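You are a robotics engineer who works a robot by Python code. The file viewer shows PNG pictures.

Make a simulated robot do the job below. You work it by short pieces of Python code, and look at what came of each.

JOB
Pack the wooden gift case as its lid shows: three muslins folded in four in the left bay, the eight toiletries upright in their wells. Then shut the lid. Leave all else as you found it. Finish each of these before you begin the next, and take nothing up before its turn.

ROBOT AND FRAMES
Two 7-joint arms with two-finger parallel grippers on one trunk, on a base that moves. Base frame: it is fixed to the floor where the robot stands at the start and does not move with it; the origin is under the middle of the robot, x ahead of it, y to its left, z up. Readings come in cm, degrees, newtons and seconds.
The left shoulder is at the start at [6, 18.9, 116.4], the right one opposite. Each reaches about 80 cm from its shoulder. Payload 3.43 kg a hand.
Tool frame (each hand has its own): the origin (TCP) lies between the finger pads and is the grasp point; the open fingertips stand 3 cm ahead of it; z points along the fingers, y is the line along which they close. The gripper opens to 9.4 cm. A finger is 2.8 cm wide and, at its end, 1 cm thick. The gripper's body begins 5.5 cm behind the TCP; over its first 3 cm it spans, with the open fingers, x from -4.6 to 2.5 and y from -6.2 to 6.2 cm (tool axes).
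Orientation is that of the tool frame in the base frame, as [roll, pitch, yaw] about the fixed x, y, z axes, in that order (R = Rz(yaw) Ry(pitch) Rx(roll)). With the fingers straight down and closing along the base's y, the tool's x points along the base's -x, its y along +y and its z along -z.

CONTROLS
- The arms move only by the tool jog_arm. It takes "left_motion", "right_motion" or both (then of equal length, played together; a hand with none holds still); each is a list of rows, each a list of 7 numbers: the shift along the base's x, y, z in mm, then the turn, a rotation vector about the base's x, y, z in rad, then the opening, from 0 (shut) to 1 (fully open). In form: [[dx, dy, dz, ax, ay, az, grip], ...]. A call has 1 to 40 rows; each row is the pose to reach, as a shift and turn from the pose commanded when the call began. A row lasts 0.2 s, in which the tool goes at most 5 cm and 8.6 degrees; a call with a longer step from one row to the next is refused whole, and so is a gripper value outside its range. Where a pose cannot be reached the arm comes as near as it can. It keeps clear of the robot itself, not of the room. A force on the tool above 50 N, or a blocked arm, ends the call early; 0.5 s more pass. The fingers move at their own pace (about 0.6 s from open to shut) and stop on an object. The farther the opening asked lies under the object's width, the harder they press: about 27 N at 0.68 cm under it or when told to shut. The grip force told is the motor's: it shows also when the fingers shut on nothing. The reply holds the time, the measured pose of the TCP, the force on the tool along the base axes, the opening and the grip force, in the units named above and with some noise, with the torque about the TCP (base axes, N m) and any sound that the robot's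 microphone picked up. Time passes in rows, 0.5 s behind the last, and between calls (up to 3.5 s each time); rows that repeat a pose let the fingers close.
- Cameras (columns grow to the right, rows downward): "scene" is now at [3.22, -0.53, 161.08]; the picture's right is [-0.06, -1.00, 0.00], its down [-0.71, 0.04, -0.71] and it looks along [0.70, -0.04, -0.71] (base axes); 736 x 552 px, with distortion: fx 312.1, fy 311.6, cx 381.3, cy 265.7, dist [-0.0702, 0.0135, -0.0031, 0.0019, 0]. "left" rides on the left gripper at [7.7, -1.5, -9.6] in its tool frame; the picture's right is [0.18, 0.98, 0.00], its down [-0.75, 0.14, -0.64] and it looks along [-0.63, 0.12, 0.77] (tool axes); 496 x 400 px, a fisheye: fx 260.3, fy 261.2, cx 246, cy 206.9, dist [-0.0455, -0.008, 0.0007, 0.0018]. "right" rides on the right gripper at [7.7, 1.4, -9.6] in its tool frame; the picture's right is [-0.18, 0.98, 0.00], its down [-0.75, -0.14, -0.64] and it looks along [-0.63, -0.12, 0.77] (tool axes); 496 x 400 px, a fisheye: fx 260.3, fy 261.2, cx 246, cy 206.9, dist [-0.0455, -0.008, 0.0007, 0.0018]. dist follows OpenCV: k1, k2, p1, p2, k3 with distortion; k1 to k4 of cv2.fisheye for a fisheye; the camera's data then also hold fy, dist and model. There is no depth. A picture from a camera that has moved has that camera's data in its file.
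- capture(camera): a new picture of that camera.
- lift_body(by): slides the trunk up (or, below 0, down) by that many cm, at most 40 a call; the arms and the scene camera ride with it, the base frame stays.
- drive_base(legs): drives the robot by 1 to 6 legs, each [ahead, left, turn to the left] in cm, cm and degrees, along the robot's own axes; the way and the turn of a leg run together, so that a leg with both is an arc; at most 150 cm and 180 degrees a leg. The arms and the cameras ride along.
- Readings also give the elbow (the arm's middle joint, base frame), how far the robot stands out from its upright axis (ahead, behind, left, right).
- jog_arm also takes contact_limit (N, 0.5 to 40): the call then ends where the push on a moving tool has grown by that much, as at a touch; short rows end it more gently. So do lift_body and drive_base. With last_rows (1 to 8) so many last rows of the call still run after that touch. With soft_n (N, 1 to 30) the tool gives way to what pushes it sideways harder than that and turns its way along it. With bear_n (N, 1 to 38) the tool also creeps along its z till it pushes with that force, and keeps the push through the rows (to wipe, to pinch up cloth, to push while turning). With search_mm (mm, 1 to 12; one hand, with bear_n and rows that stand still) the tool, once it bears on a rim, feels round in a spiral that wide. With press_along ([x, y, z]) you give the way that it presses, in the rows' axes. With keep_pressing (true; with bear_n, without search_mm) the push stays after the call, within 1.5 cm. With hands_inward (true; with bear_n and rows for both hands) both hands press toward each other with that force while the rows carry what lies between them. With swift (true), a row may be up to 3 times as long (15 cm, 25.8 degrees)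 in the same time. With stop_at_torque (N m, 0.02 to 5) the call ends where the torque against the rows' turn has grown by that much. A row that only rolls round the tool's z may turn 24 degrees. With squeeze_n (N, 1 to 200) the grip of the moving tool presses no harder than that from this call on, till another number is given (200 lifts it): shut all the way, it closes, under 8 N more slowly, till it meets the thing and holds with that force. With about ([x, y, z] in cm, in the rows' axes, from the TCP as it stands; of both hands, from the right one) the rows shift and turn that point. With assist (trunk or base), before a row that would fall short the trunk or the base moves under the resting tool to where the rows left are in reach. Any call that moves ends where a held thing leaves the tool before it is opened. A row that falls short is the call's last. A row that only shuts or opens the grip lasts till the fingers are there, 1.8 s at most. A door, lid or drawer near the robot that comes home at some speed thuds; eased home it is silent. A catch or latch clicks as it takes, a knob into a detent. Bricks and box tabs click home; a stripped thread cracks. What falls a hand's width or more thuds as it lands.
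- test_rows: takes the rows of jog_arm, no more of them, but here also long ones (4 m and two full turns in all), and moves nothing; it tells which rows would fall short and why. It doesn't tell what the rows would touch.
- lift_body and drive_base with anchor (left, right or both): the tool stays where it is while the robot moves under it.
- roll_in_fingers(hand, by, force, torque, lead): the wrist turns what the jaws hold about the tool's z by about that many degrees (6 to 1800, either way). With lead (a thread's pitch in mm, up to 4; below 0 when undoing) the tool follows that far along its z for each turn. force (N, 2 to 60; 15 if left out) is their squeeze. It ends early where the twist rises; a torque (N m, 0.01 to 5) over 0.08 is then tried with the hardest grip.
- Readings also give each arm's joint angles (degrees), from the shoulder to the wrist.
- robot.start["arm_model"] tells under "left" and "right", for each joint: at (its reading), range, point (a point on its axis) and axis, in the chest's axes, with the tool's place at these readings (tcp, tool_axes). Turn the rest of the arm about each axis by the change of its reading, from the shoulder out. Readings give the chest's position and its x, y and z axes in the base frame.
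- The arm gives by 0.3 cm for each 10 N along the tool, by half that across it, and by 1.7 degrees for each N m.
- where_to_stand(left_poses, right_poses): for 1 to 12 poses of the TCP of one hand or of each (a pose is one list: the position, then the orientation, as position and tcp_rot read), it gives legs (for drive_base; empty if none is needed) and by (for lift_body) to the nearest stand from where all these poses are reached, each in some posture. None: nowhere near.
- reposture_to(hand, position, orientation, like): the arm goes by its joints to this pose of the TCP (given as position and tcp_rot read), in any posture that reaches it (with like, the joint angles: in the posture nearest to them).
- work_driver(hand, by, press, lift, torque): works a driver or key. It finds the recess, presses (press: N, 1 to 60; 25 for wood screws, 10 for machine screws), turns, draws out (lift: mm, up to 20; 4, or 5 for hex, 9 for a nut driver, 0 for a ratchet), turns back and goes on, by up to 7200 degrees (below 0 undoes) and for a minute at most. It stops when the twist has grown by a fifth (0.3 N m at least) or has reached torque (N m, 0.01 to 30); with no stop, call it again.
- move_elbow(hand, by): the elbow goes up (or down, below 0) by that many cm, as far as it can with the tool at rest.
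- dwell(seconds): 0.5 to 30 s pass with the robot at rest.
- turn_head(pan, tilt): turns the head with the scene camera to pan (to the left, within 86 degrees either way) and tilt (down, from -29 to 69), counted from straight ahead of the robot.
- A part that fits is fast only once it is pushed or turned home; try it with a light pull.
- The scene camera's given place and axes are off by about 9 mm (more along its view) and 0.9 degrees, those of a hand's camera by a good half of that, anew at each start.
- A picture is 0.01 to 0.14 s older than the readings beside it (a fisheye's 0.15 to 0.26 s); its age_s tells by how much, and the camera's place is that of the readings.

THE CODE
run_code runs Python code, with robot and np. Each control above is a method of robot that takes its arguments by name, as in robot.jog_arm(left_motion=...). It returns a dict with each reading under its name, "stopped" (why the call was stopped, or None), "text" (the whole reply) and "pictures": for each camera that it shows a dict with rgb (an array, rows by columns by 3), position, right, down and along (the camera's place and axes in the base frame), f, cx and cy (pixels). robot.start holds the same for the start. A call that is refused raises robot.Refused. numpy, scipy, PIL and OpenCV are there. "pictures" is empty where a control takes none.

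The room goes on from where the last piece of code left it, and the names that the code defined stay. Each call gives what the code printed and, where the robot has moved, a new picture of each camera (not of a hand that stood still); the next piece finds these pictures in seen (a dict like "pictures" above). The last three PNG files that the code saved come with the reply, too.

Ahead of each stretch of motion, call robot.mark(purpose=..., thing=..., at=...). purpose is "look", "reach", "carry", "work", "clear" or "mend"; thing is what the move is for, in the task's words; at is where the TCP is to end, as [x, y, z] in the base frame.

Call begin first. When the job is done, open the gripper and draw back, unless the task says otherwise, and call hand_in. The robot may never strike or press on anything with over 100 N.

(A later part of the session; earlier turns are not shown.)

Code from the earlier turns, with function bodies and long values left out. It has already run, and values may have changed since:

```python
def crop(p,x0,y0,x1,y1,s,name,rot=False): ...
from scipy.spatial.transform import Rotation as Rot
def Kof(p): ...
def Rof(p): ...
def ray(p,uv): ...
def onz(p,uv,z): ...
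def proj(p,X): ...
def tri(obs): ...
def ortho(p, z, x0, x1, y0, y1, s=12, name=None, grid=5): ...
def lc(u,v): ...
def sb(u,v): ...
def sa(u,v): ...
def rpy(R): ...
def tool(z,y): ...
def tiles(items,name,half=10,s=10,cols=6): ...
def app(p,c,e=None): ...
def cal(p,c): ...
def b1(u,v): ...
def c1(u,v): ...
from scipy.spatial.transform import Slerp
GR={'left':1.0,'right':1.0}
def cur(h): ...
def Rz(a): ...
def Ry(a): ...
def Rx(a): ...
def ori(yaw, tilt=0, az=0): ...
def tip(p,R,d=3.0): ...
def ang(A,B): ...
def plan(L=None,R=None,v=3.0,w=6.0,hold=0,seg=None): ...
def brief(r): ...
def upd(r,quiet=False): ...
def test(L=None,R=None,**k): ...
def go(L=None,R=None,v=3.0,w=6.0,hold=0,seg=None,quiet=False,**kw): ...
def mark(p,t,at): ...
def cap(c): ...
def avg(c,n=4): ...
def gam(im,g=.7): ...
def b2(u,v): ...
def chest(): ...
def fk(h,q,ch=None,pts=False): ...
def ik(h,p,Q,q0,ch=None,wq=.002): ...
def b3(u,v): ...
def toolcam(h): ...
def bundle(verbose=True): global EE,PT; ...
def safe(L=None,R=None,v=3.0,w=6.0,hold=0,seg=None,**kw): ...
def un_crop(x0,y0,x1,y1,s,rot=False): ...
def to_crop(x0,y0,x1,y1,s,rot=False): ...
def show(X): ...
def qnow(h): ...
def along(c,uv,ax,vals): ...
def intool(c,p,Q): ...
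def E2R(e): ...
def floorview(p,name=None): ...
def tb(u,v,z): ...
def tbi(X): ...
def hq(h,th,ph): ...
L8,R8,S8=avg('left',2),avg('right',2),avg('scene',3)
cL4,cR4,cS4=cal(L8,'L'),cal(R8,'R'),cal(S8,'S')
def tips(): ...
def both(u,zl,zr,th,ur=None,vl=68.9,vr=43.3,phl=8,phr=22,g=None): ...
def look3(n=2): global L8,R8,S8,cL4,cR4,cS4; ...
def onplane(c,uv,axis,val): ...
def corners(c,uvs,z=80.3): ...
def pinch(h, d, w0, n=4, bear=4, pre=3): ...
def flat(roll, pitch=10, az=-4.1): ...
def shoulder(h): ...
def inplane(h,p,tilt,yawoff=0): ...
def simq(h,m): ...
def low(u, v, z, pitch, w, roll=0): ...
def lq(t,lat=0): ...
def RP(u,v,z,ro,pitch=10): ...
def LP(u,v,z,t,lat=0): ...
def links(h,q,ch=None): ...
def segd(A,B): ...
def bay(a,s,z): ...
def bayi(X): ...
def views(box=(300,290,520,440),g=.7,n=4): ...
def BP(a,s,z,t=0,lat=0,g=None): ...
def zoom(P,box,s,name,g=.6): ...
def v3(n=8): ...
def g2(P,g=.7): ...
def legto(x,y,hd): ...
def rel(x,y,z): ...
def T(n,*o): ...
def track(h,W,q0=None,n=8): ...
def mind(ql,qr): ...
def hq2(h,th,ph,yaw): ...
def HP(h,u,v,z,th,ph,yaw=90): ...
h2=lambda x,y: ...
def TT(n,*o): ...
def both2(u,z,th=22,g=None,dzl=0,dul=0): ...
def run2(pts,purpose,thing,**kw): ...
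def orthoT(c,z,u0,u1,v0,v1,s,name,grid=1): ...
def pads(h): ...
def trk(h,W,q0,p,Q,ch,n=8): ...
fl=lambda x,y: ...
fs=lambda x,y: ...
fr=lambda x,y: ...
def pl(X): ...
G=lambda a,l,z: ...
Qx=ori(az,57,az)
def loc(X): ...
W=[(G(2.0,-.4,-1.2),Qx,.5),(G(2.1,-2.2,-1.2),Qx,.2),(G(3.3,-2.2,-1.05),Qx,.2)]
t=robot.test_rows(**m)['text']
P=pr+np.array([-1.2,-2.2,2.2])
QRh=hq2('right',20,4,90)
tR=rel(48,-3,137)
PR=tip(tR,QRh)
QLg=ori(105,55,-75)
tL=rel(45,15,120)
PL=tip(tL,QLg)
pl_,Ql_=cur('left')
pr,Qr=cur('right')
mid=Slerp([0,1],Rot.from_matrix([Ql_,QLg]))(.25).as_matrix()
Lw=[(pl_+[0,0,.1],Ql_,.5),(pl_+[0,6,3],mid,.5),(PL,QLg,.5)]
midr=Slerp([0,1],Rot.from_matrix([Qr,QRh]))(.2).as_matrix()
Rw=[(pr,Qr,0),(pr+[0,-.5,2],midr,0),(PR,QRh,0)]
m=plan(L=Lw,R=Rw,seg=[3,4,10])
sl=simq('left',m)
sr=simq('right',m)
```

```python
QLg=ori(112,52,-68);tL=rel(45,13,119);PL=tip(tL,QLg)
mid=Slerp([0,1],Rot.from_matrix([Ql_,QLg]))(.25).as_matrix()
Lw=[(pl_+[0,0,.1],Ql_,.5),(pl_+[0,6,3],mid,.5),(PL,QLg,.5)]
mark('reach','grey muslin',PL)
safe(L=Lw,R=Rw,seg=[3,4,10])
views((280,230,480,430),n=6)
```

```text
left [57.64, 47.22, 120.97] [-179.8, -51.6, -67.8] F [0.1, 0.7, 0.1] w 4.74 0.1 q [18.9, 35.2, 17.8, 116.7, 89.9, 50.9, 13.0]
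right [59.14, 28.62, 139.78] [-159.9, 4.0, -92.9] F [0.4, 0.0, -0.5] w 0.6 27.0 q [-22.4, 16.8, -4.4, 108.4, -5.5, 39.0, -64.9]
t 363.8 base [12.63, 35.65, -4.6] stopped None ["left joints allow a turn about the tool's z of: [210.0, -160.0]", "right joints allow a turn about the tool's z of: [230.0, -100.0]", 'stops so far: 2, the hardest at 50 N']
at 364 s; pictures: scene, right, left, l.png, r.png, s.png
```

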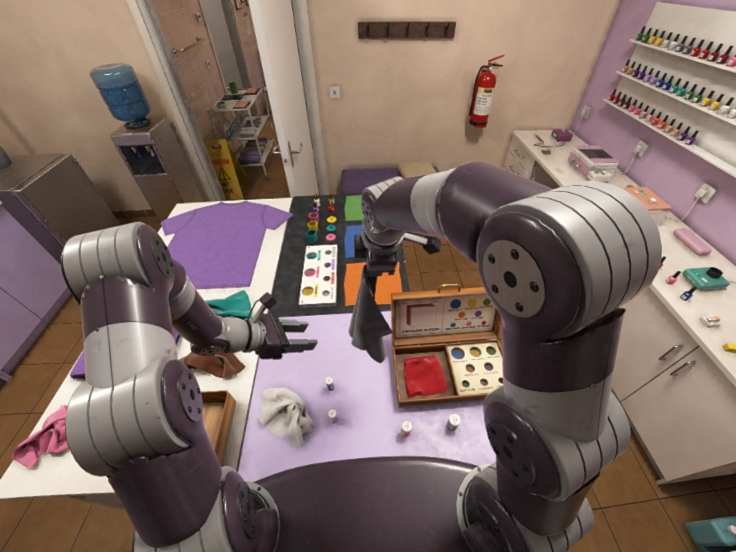

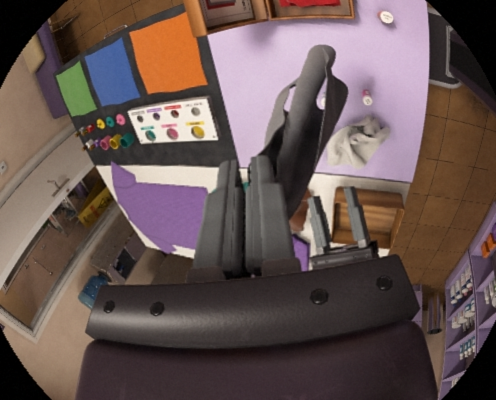

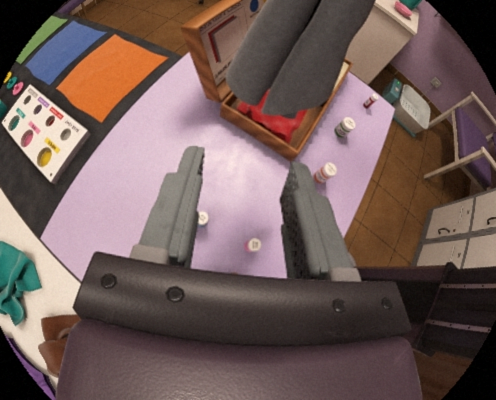

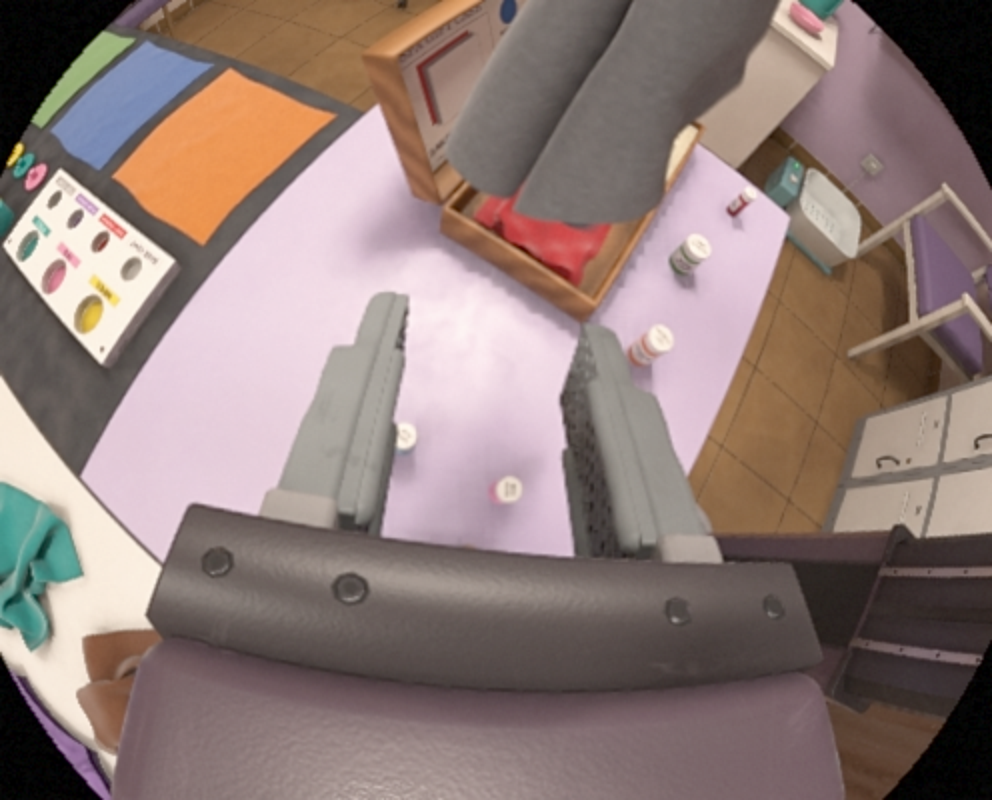

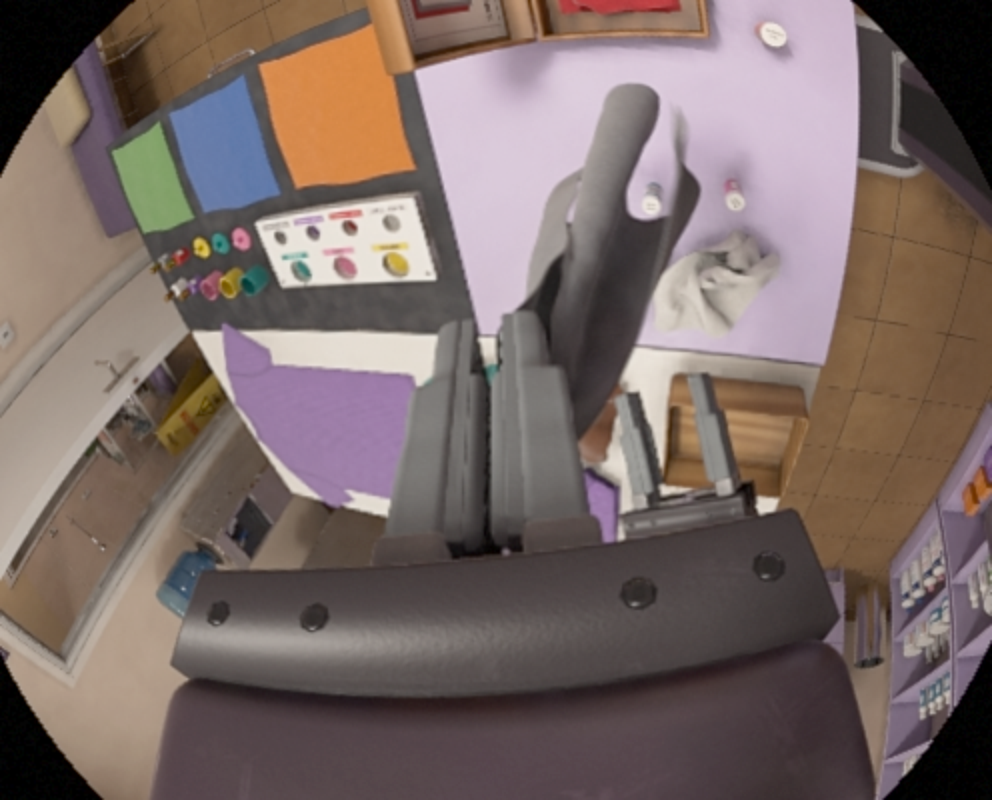

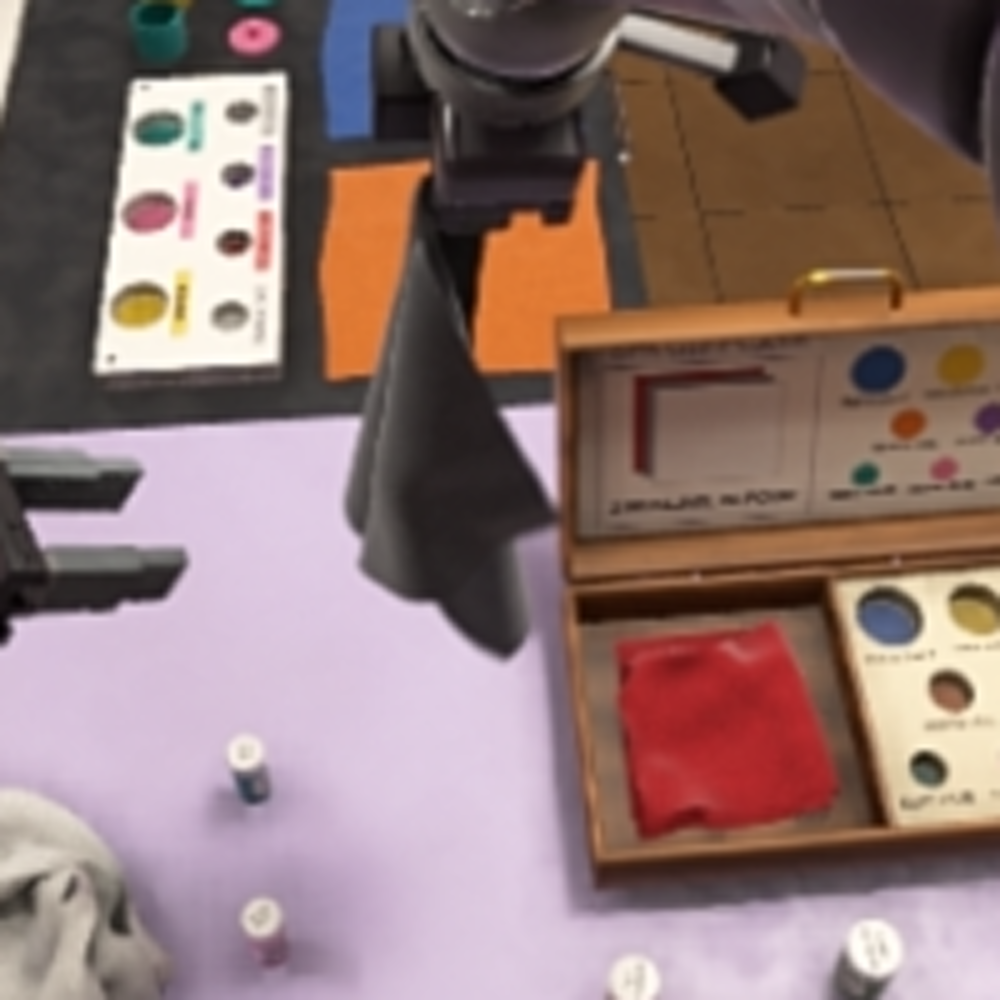

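```python
look3(10);zoom(L8,(200,0,410,130),6,'l.png',.55);zoom(S8,(335,260,405,370),11,'s.png',.45);zoom(R8,(230,25,370,235),6,'r.png',.55)
```

```text
at 367 s; pictures: l.png, s.png, r.png
```

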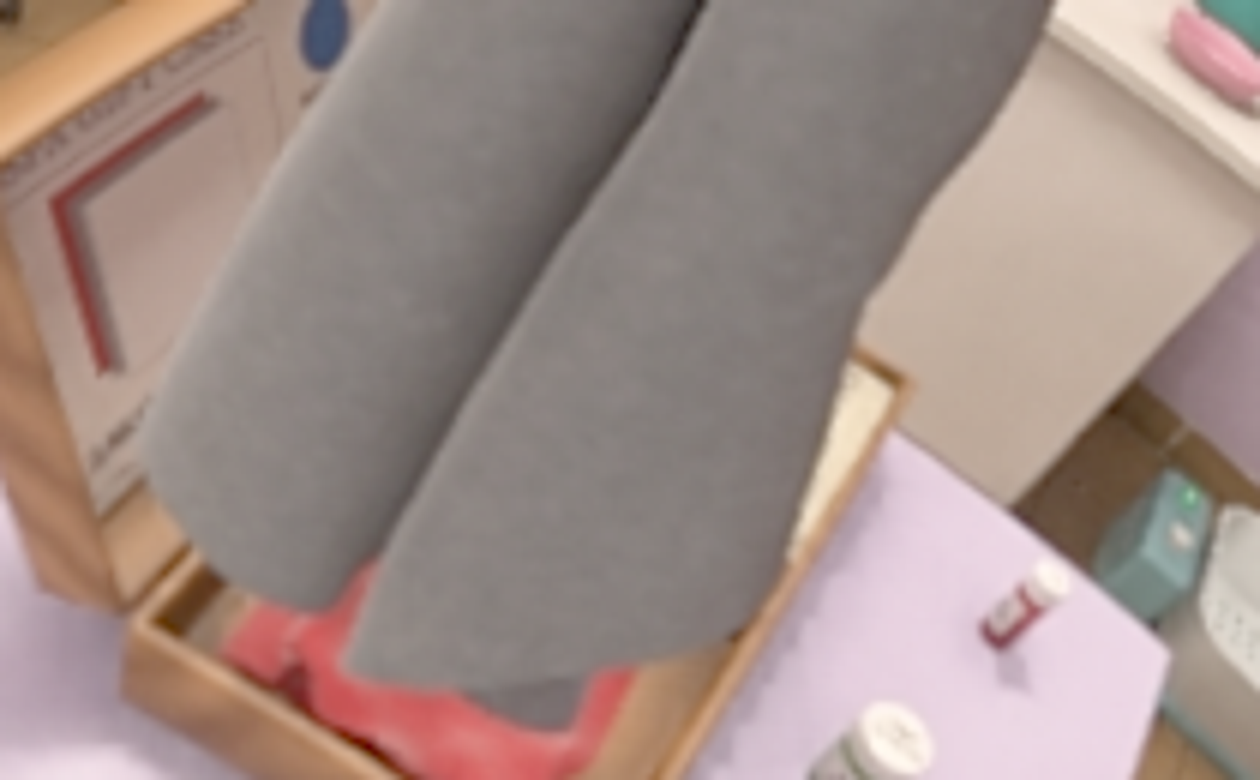

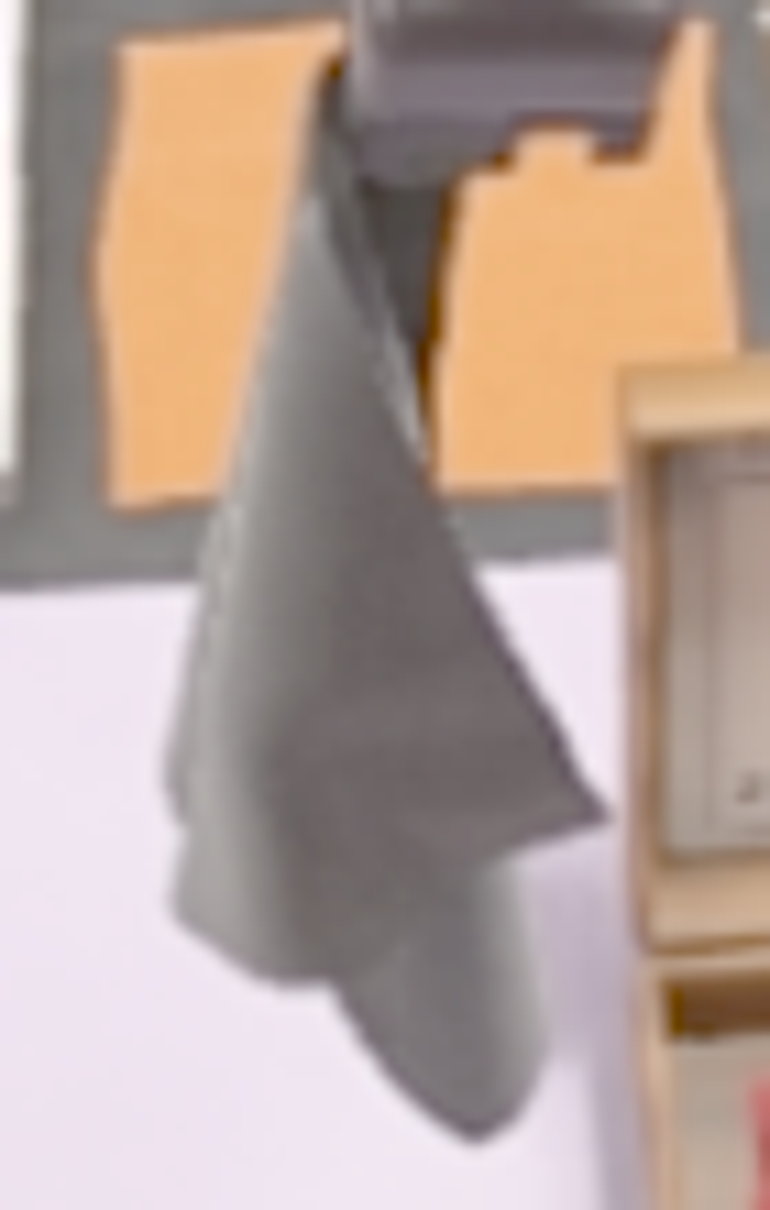

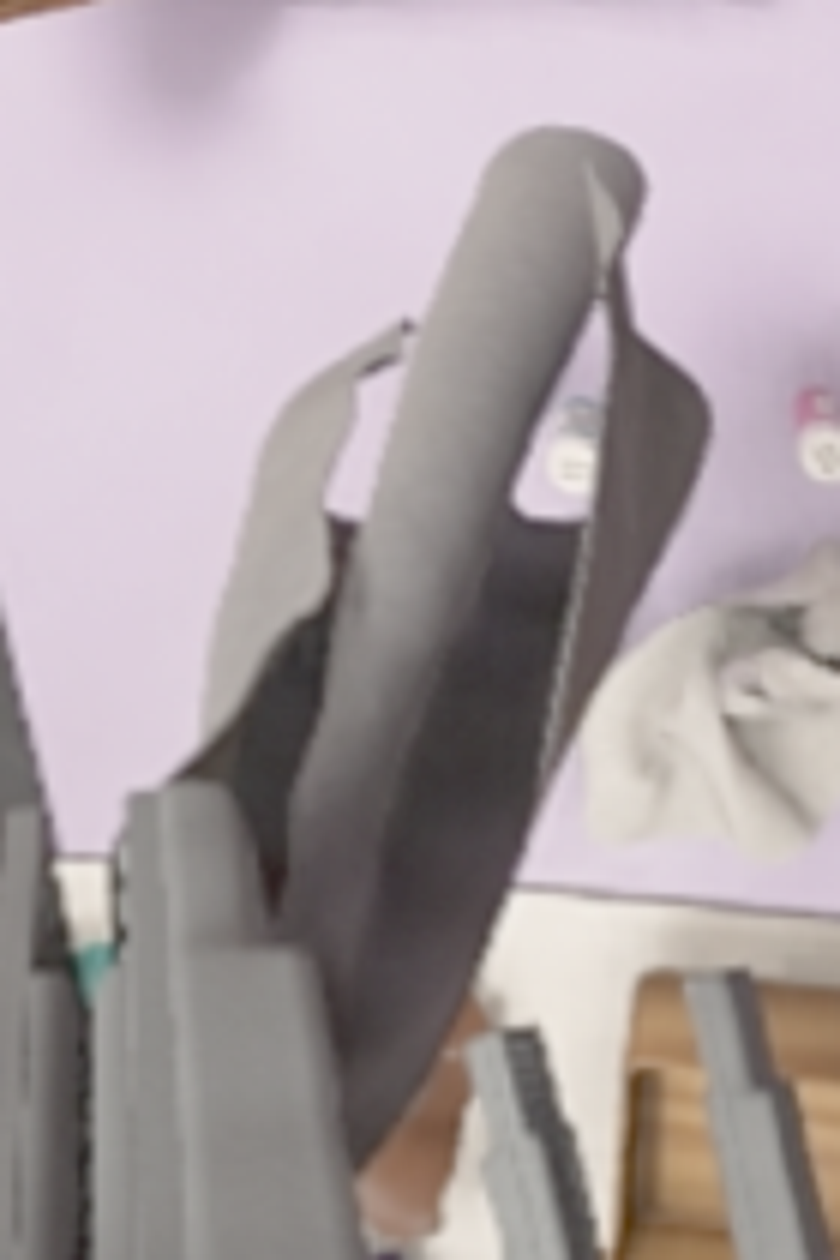

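```python
fs=lambda x,y:(335+(x+.5)/11-.5,260+(y+.5)/11-.5);fr=lambda x,y:(230+(x+.5)/6-.5,25+(y+.5)/6-.5)
p,Q=cur('right');A=p+3*Q[:,2];print(A)
C1=T('corner',(cS4,fs(612,820)),(cR4,fr(583,158)))
X=T('side',(cS4,fs(490,860)),(cR4,fr(625,300)))
X=T('edge',(cS4,fs(520,660)),(cR4,fr(605,330)))
X=T('edge',(cS4,fs(520,660)),(cR4,fr(595,480)))
X=T('bottom',(cS4,fs(480,1145)),(cR4,fr(600,135)))
Ct=Q.T@(C1-p)
for rot in (-120,-140):
  for th in (8,14):
    Qh=ori(86+rot,th,0);tR=rel(48,-4,135);P=tip(tR,Qh)
    Cn=tR+Rz(rot)@(C1-A)
    qr,e=track('right',[(P,Slerp([0,1],Rot.from_matrix([Q,Qh]))(.5).as_matrix()),(P,Qh)])
    az=-50;Qg=ori(az+180,52,az);ql,e2=track('left',[(tip(Cn+2.7*Qg[:,2],Qg),Qg)])
    print(rot,th,Cn.round(1),qr,e,ql,e2,mind(ql,qr))
```

```text
[ 60.17960148  28.76411177 136.96958   ]
corner [ 56.36  25.57 118.27] [ -3.8  -3.2 -18.7] 19.4 0.2
side [ 55.97  28.47 118.03] [ -4.2  -0.3 -18.9] 19.4 0.5
edge [ 56.13  27.42 124.9 ] [ -4.   -1.3 -12.1] 12.8 3.4
edge [ 55.78  28.32 126.63] [ -4.4  -0.4 -10.3] 11.2 5.8
bottom [ 57.2   28.17 101.66] [ -3.   -0.6 -35.3] 35.4 1.7
-120 8 [ 59.3  32.7 116.3] [-21.  25.  -4.  97.  -3.  54.  51.] 0 [-13.  38.  27. 113. 146.  51.   1.] 0 (19.8, 3, 6)
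-120 14 [ 59.3  32.7 116.3] [-21.  22.  -4. 103.  -6.  46.  54.] 0 [-13.  38.  27. 113. 146.  51.   1.] 0 (19.8, 3, 5)
-140 8 [ 61.   32.7 116.3] [-21.  25.  -4.  97.  -3.  54.  71.] 0 [-12.  39.  26. 110. 144.  48.   3.] 0 (19.7, 4, 6)
-140 14 [ 61.   32.7 116.3] [-21.  22.  -4. 103.  -6.  46.  74.] 0 [-12.  39.  26. 110. 144.  48.   3.] 0 (19.8, 4, 6)
at 367 s; pictures: none, as the robot has not moved
```

```python
rot=-150;Qh=ori(86+rot,13,0);tR=rel(48,-4,135);P=tip(tR,Qh);Cn=tR+Rz(rot)@(C1-A)
az=-52;Qg=ori(az+180,55,az);pre=tip(Cn-6*Qg[:,2],Qg)
mark('reach','grey muslin',pre)
safe(L=[(pre,Qg,.5)],R=[(P,Qh,0)],v=2,w=6.5,hold=3)
look3(8);zoom(L8,(130,0,400,200),4,'l.png',.55);zoom(S8,(325,265,405,380),11,'s.png',.45);zoom(R8,(130,0,370,235),4,'r.png',.55)
```

```text
left [57.38, 38.29, 121.42] [-179.6, -55.2, -52.6] F [0.0, 0.3, -0.2] w 4.74 0.0 q [-0.8, 30.8, 22.9, 125.5, 132.9, 54.7, 0.3]
right [59.54, 27.79, 137.92] [168.4, 5.7, 115.8] F [0.0, 0.2, -0.8] w 0.6 26.7 q [-21.3, 20.0, 0.0, 100.4, -5.0, 47.3, 83.4]
t 372.4 base [12.63, 35.65, -4.6] stopped None ["left joints allow a turn about the tool's z of: [180.0, -170.0]", "right joints allow a turn about the tool's z of: [80.0, -250.0]", 'stops so far: 2, the hardest at 50 N']
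at 373 s; pictures: scene, right, left, l.png, s.png, r.png
```

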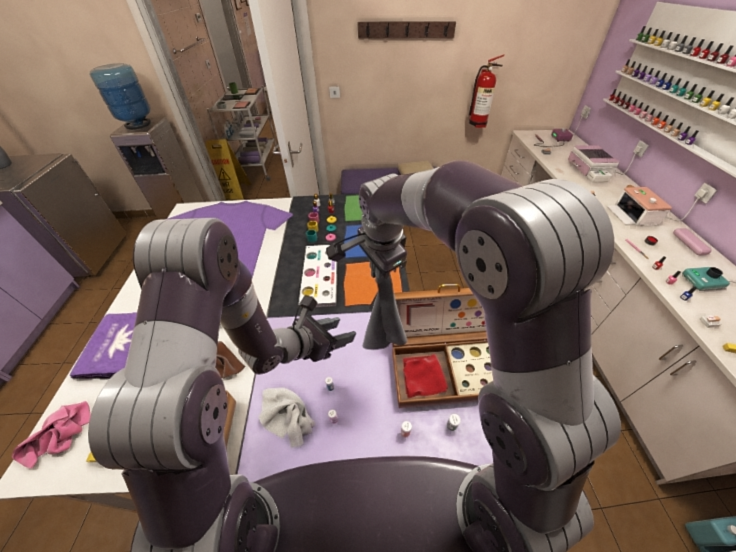

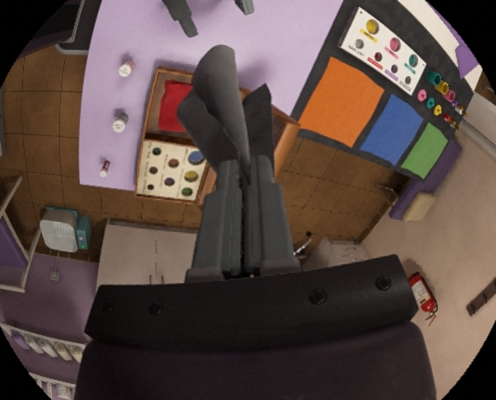

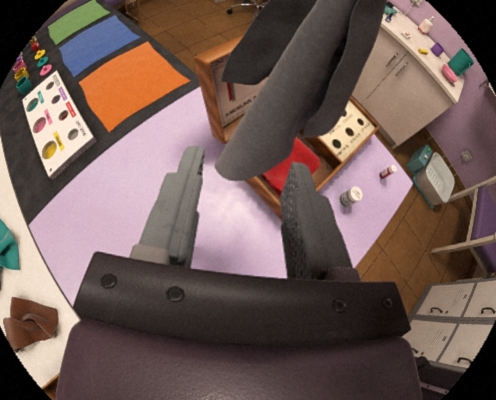

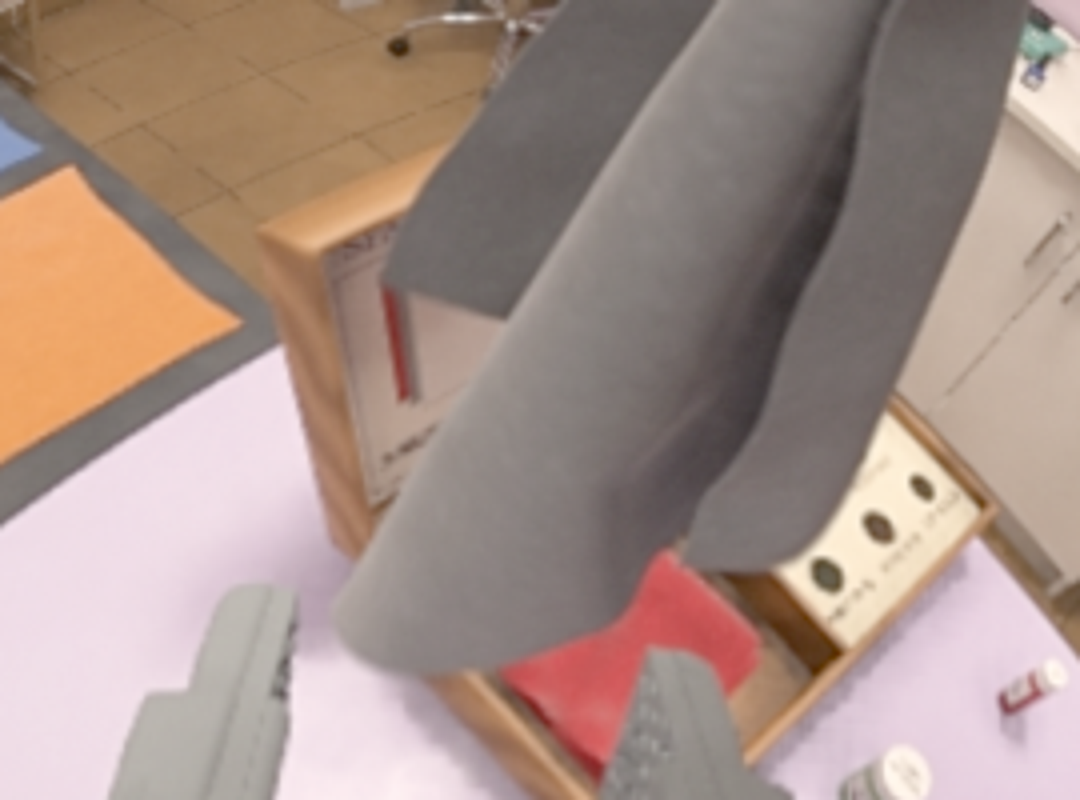

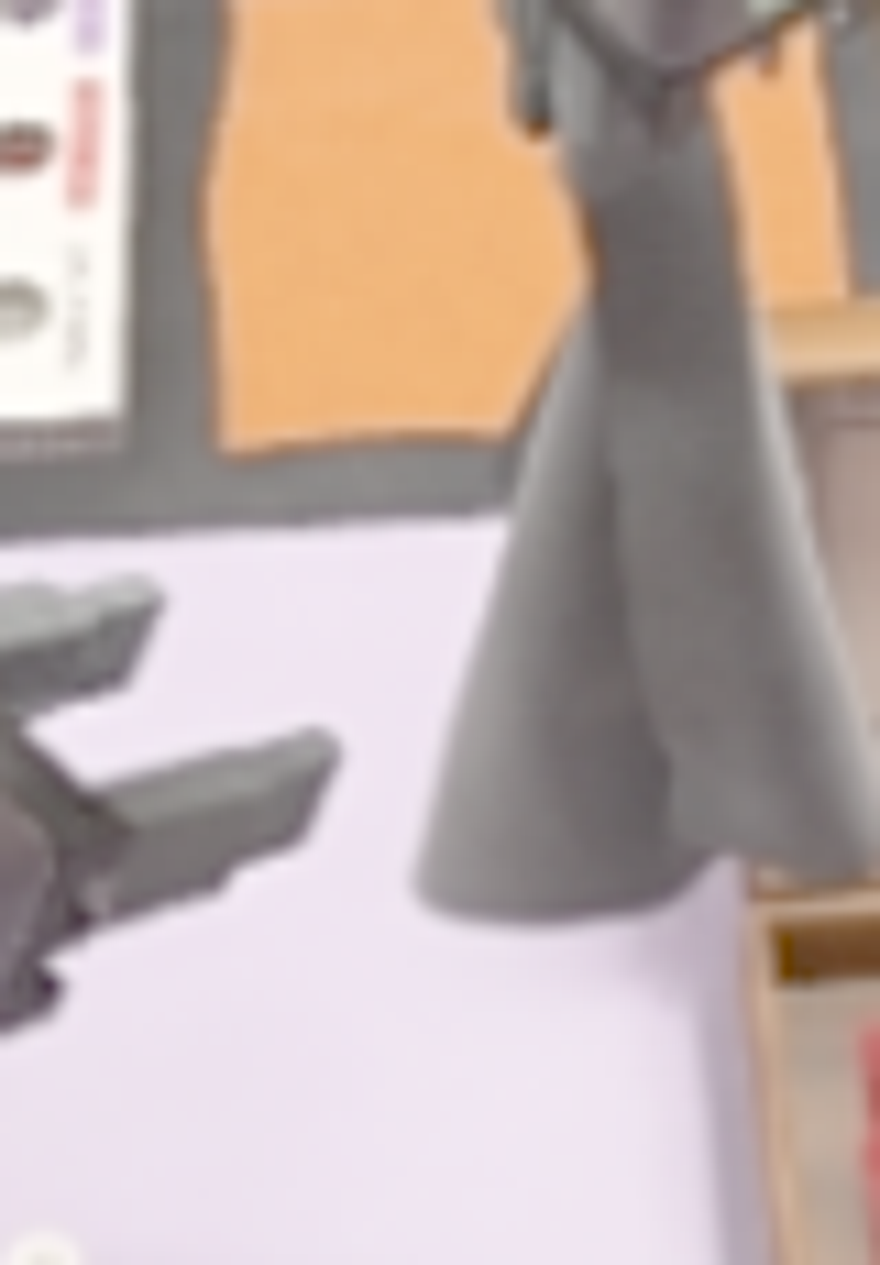

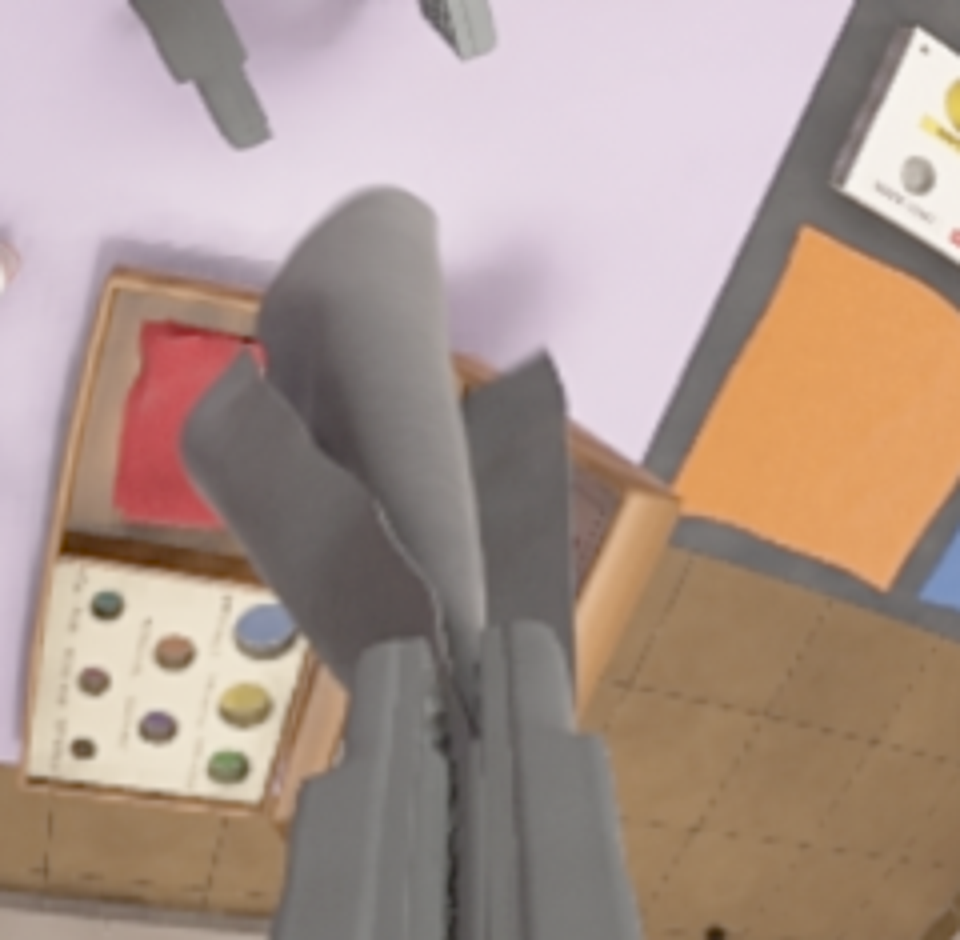

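```python
fl=lambda x,y:(130+(x+.5)/4-.5,(y+.5)/4-.5);fr=lambda x,y:(130+(x+.5)/4-.5,(y+.5)/4-.5);fs=lambda x,y:(325+(x+.5)/11-.5,265+(y+.5)/11-.5)
p,Q=cur('right');A=p+3*Q[:,2];print(A)
C1=T('e1 corner',(cL4,fl(385,282)),(cR4,fr(545,348)))
X=T('e1 side',(cL4,fl(505,320)),(cR4,fr(465,400)))
X=T('e1 side',(cL4,fl(460,305)),(cR4,fr(465,400)))
X=T('e1 edge',(cL4,fl(410,205)),(cR4,fr(567,400)))
X=T('e1 edge',(cL4,fl(500,90)),(cR4,fr(573,520)))
C2=T('e2 corner',(cL4,fl(680,567)),(cR4,fr(247,347)),(cS4,fs(672,835)))
X=T('e2 side',(cL4,fl(800,555)),(cR4,fr(183,430)))
X=T('e2 edge',(cL4,fl(750,420)),(cR4,fr(315,440)))
X=T('lobe',(cL4,fl(335,620)),(cR4,fr(425,200)))
X=T('lobe',(cS4,fs(415,890)),(cR4,fr(415,192)))
```

```text
[ 60.21013511  27.7897669  134.99580458]
e1 corner [ 66.63  29.37 117.18] [  6.4   1.6 -17.8] 19.0 3.3
e1 side [ 65.33  26.5  115.07] [  5.1  -1.3 -19.9] 20.6 2.3
e1 side [ 65.85  26.74 115.04] [  5.6  -1.  -20. ] 20.8 7.8
e1 edge [ 67.32  28.18 118.41] [  7.1   0.4 -16.6] 18.0 2.9
e1 edge [ 68.08  24.95 120.02] [  7.9  -2.8 -15. ] 17.2 2.6
e2 corner [ 58.5   26.23 111.76] [ -1.7  -1.6 -23.2] 23.4 3.3
e2 side [ 56.69  22.25 110.48] [ -3.5  -5.5 -24.5] 25.4 1.2
e2 edge [ 60.16  24.31 115.46] [ -0.1  -3.5 -19.5] 19.8 3.0
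lobe [ 64.01  32.33 108.2 ] [  3.8   4.5 -26.8] 27.4 5.1
lobe [ 64.43  31.99 100.9 ] [  4.2   4.2 -34.1] 34.6 1.4
at 373 s; pictures: none, as the robot has not moved
```

```python
rot=55;Qh=Rz(rot)@Q;tR=A+np.array([0,0,-2.5]);P=tip(tR,Qh);Cn=tR+Rz(rot)@(C1-A)
az=-54;Qg=ori(az+180,55,az);pre=tip(Cn-4.5*Qg[:,2],Qg)
mark('reach','grey muslin',pre)
safe(L=[(pre,Qg,.45)],R=[(P,Qh,0)],v=2,w=6,hold=3)
look3(8);zoom(L8,(130,0,400,200),4,'l.png',.55);zoom(S8,(325,265,405,380),11,'s.png',.45);zoom(R8,(130,0,370,235),4,'r.png',.55)
```

```text
left [58.9, 38.9, 119.01] [179.1, -55.0, -53.1] F [-0.1, 0.5, 0.0] w 4.14 0.0 q [1.4, 36.7, 22.7, 119.8, 128.4, 54.5, 1.4]
right [59.78, 27.21, 135.46] [168.4, 5.7, 170.7] F [0.0, 0.4, -0.6] w 0.6 26.6 q [-14.6, 22.5, 2.3, 98.8, 12.3, 47.7, 11.2]
t 375.9 base [12.63, 35.65, -4.6] stopped None ["left joints allow a turn about the tool's z of: [180.0, -170.0]", "right joints allow a turn about the tool's z of: [160.0, -180.0]", 'stops so far: 2, the hardest at 50 N']
at 377 s; pictures: scene, right, left, l.png, s.png, r.png
```

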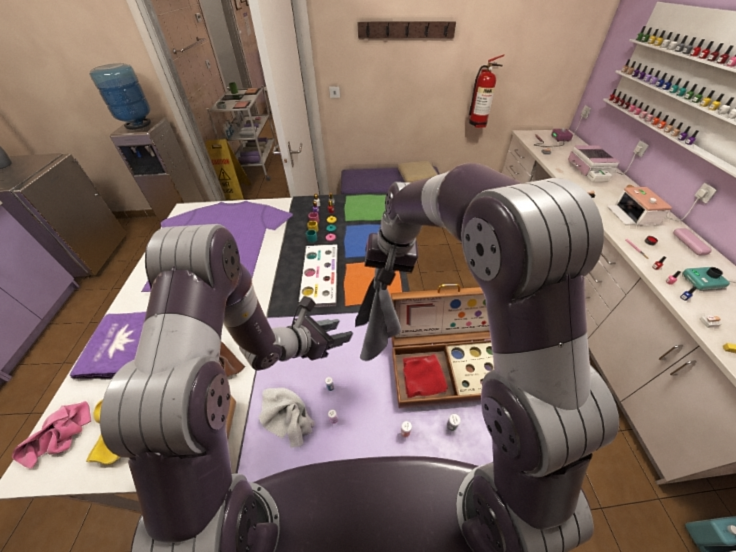

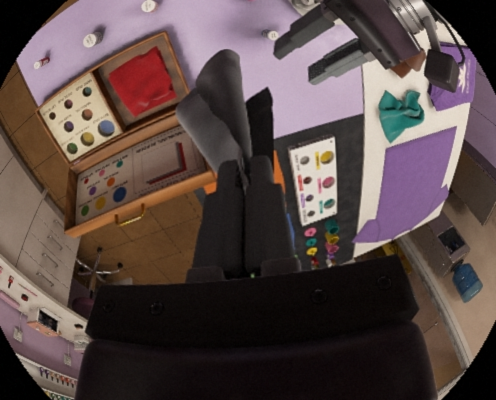

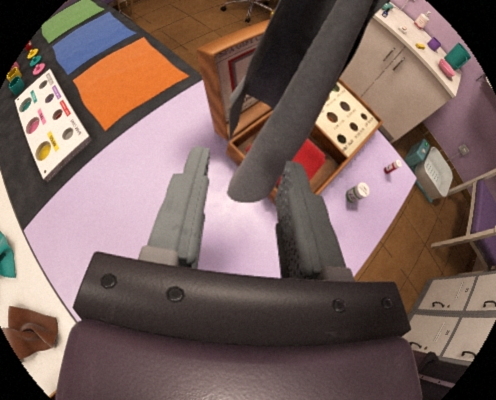

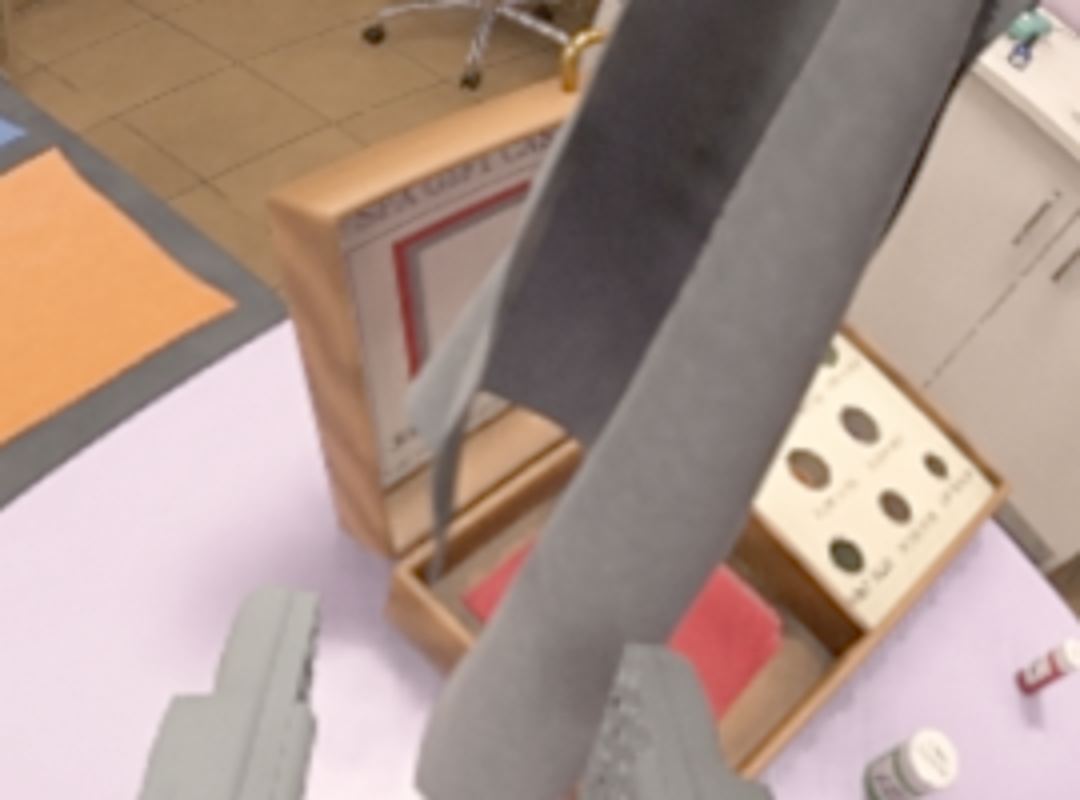

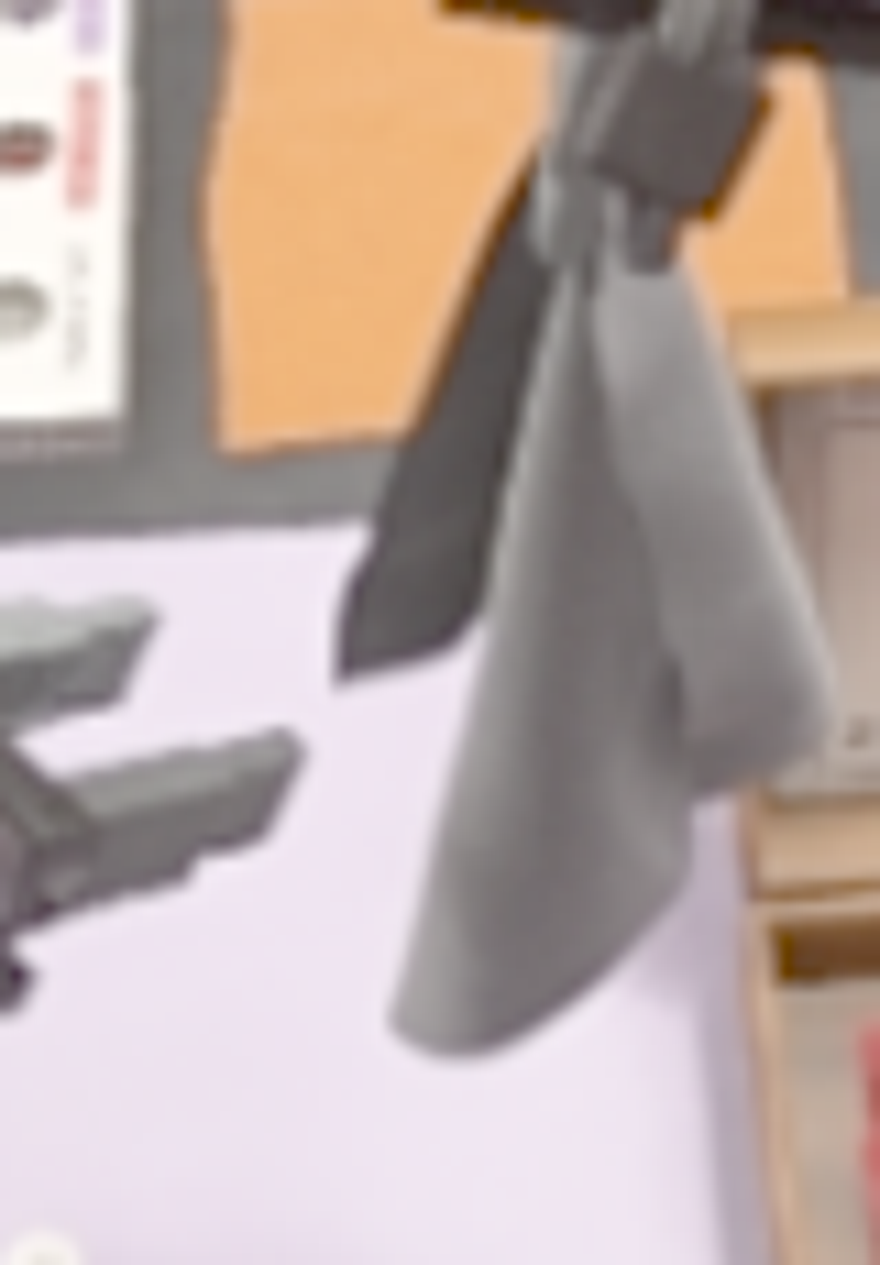

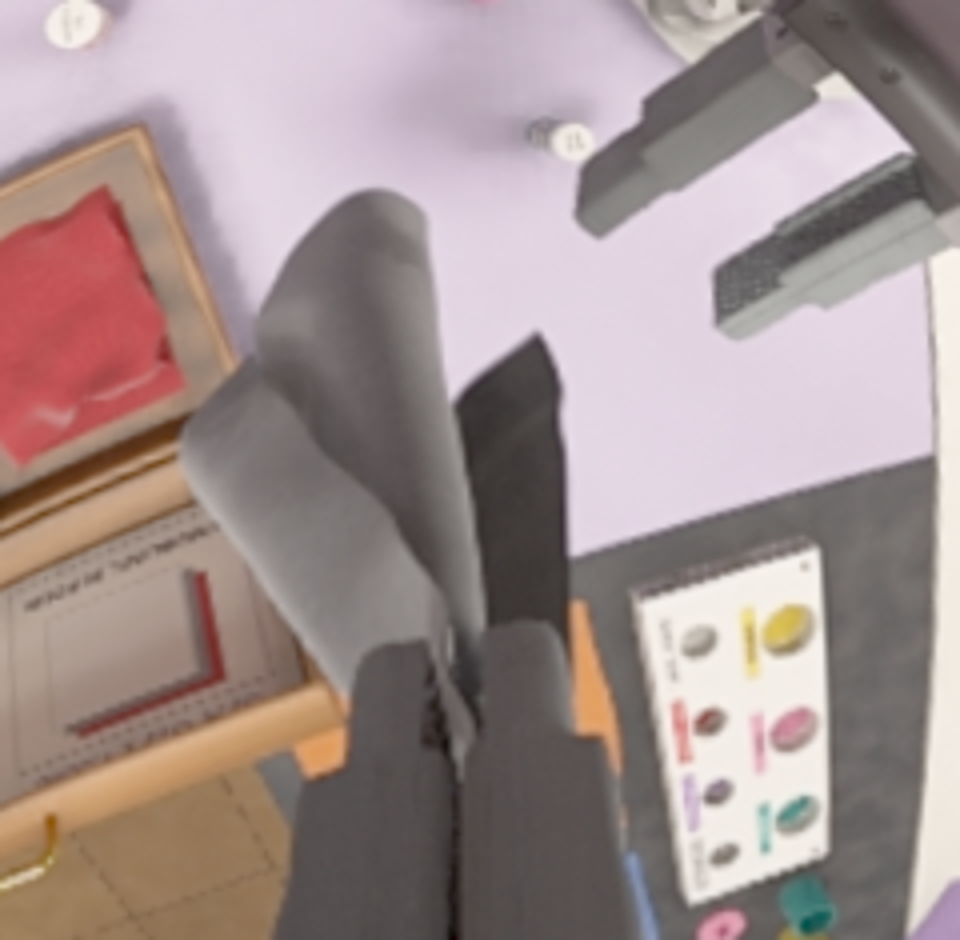

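```python
p,Q=cur('right');A=p+3*Q[:,2]
def pl(X):
    a=proj(cL4,X);b=proj(cS4,X);c=proj(cR4,X);pp,QQ=cur('left')
    print('   L',((a-[130,0]+.5)*4).round(),'S',((b-[325,265]+.5)*11).round(),'R',((c-[130,0]+.5)*4).round(),'Ltool',(QQ.T@(X-pp)).round(1))
for nm,o in [('RS',[(cR4,fr(540,332)),(cS4,fs(335,686))]),('LS',[(cL4,fl(407,418)),(cS4,fs(335,686))]),('LS2',[(cL4,fl(430,582)),(cS4,fs(335,686))]),('side',[(cR4,fr(460,400)),(cS4,fs(455,648))]),('edge',[(cR4,fr(562,385)),(cS4,fs(342,590))]),('edge2',[(cR4,fr(566,500)),(cS4,fs(400,440))])]:
    X=T(nm,*o);pl(X)
```

```text
RS [ 61.92  33.73 114.8 ] [  1.8   6.  -17.7] 18.8 1.3
   L [481. 571.] S [341. 690.] R [546. 334.] Ltool [-0.   0.6  7.3]
LS [ 63.44  33.44 115.26] [  3.3   5.7 -17.3] 18.5 19.2
   L [434. 496.] S [346. 625.] R [556. 385.] Ltool [ 1.  -0.5  8. ]
LS2 [ 62.79  33.89 113.54] [  2.6   6.1 -19. ] 20.1 1.0
   L [430. 579.] S [334. 690.] R [547. 346.] Ltool [-0.8 -0.2  8.3]
side [ 63.62  30.77 113.39] [  3.5   3.  -19.1] 19.7 0.4
   L [503. 467.] S [457. 649.] R [462. 401.] Ltool [ 0.8  0.9 10.9]
edge [ 62.63  33.32 117.65] [  2.5   5.6 -14.9] 16.1 1.5
   L [497. 443.] S [349. 595.] R [568. 388.] Ltool [2.7 0.3 6.3]
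edge2 [ 63.92  31.73 121.51] [  3.8   4.  -11. ] 12.3 0.8
   L [554. 186.] S [403. 443.] R [570. 502.] Ltool [7.1 0.2 5.7]
at 377 s; pictures: none, as the robot has not moved
```

```python
X=T('c',(cL4,fl(430,582)),(cS4,fs(335,686)),(cR4,fr(540,332)));pl(X);Cn=X
S1=T('side',(cL4,fl(478,392)),(cS4,fs(455,648)));pl(S1)
E1=T('edge',(cL4,fl(407,418)),(cS4,fs(342,590)));pl(E1)
e2=(S1-Cn)/np.linalg.norm(S1-Cn);e1=E1-Cn;e1-=e2*(e1@e2);e1/=np.linalg.norm(e1);print(e1.round(2),e2.round(2))
pp,QQ=cur('left')
for tl,az in ((68,-56),(64,-54),(60,-54),(56,-54)):
    Qg=ori(az+180,tl,az);tg=Cn+2.7*e2+1.2*e1;W=[(tip(tg-3.5*Qg[:,2],Qg),Qg,.4),(tip(tg,Qg),Qg,.3)]
    m=plan(L=W,seg=[4,3]);m['left_motion'].append(m['left_motion'][-1][:6]+[0]);t=robot.test_rows(**m)['text'];print(tl,t)
    if 'every row' in t: break
print(QQ.T@(tg-pp))
if 'every row' in t and np.linalg.norm(tg-pp)<13:
    mark('reach','grey muslin',W[-1][0]);upd(robot.jog_arm(**m));GR['left']=0
    look3(8);zoom(L8,(130,0,400,200),4,'l.png',.55);zoom(S8,(325,265,405,380),11,'s.png',.45);zoom(R8,(130,0,370,235),4,'r.png',.55)
```

```text
c [ 62.62  33.88 113.54] [  2.5   6.1 -19. ] 20.1 2.2
   L [437. 584.] S [335. 696.] R [545. 341.] Ltool [-0.9 -0.1  8.3]
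side [ 64.28  30.57 113.86] [  4.1   2.8 -18.7] 19.3 9.3
   L [490. 430.] S [462. 615.] R [466. 425.] Ltool [ 1.5  0.5 11.1]
edge [ 64.23  33.32 116.16] [  4.1   5.6 -16.4] 17.8 4.6
   L [413. 437.] S [345. 576.] R [568. 418.] Ltool [ 2.1 -1.   7.9]
[0.35 0.26 0.9 ] [ 0.45 -0.89  0.09]
68 every row is in reach
[ 1.69629276 -0.15586999  9.66939021]
left [62.77, 34.03, 115.98] [-179.7, -68.0, -56.3] F [0.2, 0.3, 0.0] w 0.18 27.3 q [-3.1, 16.0, 91.0, 50.5, 121.7, 54.4, 20.3]
right [59.81, 27.25, 135.44] [168.4, 5.7, 170.7] F [-0.1, 0.3, -0.3] w 0.6 27.1 q [-14.6, 27.6, -7.4, 104.1, 12.4, 47.0, 11.1]
t 379.3 base [12.63, 35.65, -4.6] stopped None ["left joints allow a turn about the tool's z of: [190.0, -150.0]", 'stops so far: 2, the hardest at 50 N']
at 380 s; pictures: scene, left, l.png, s.png, r.png
```

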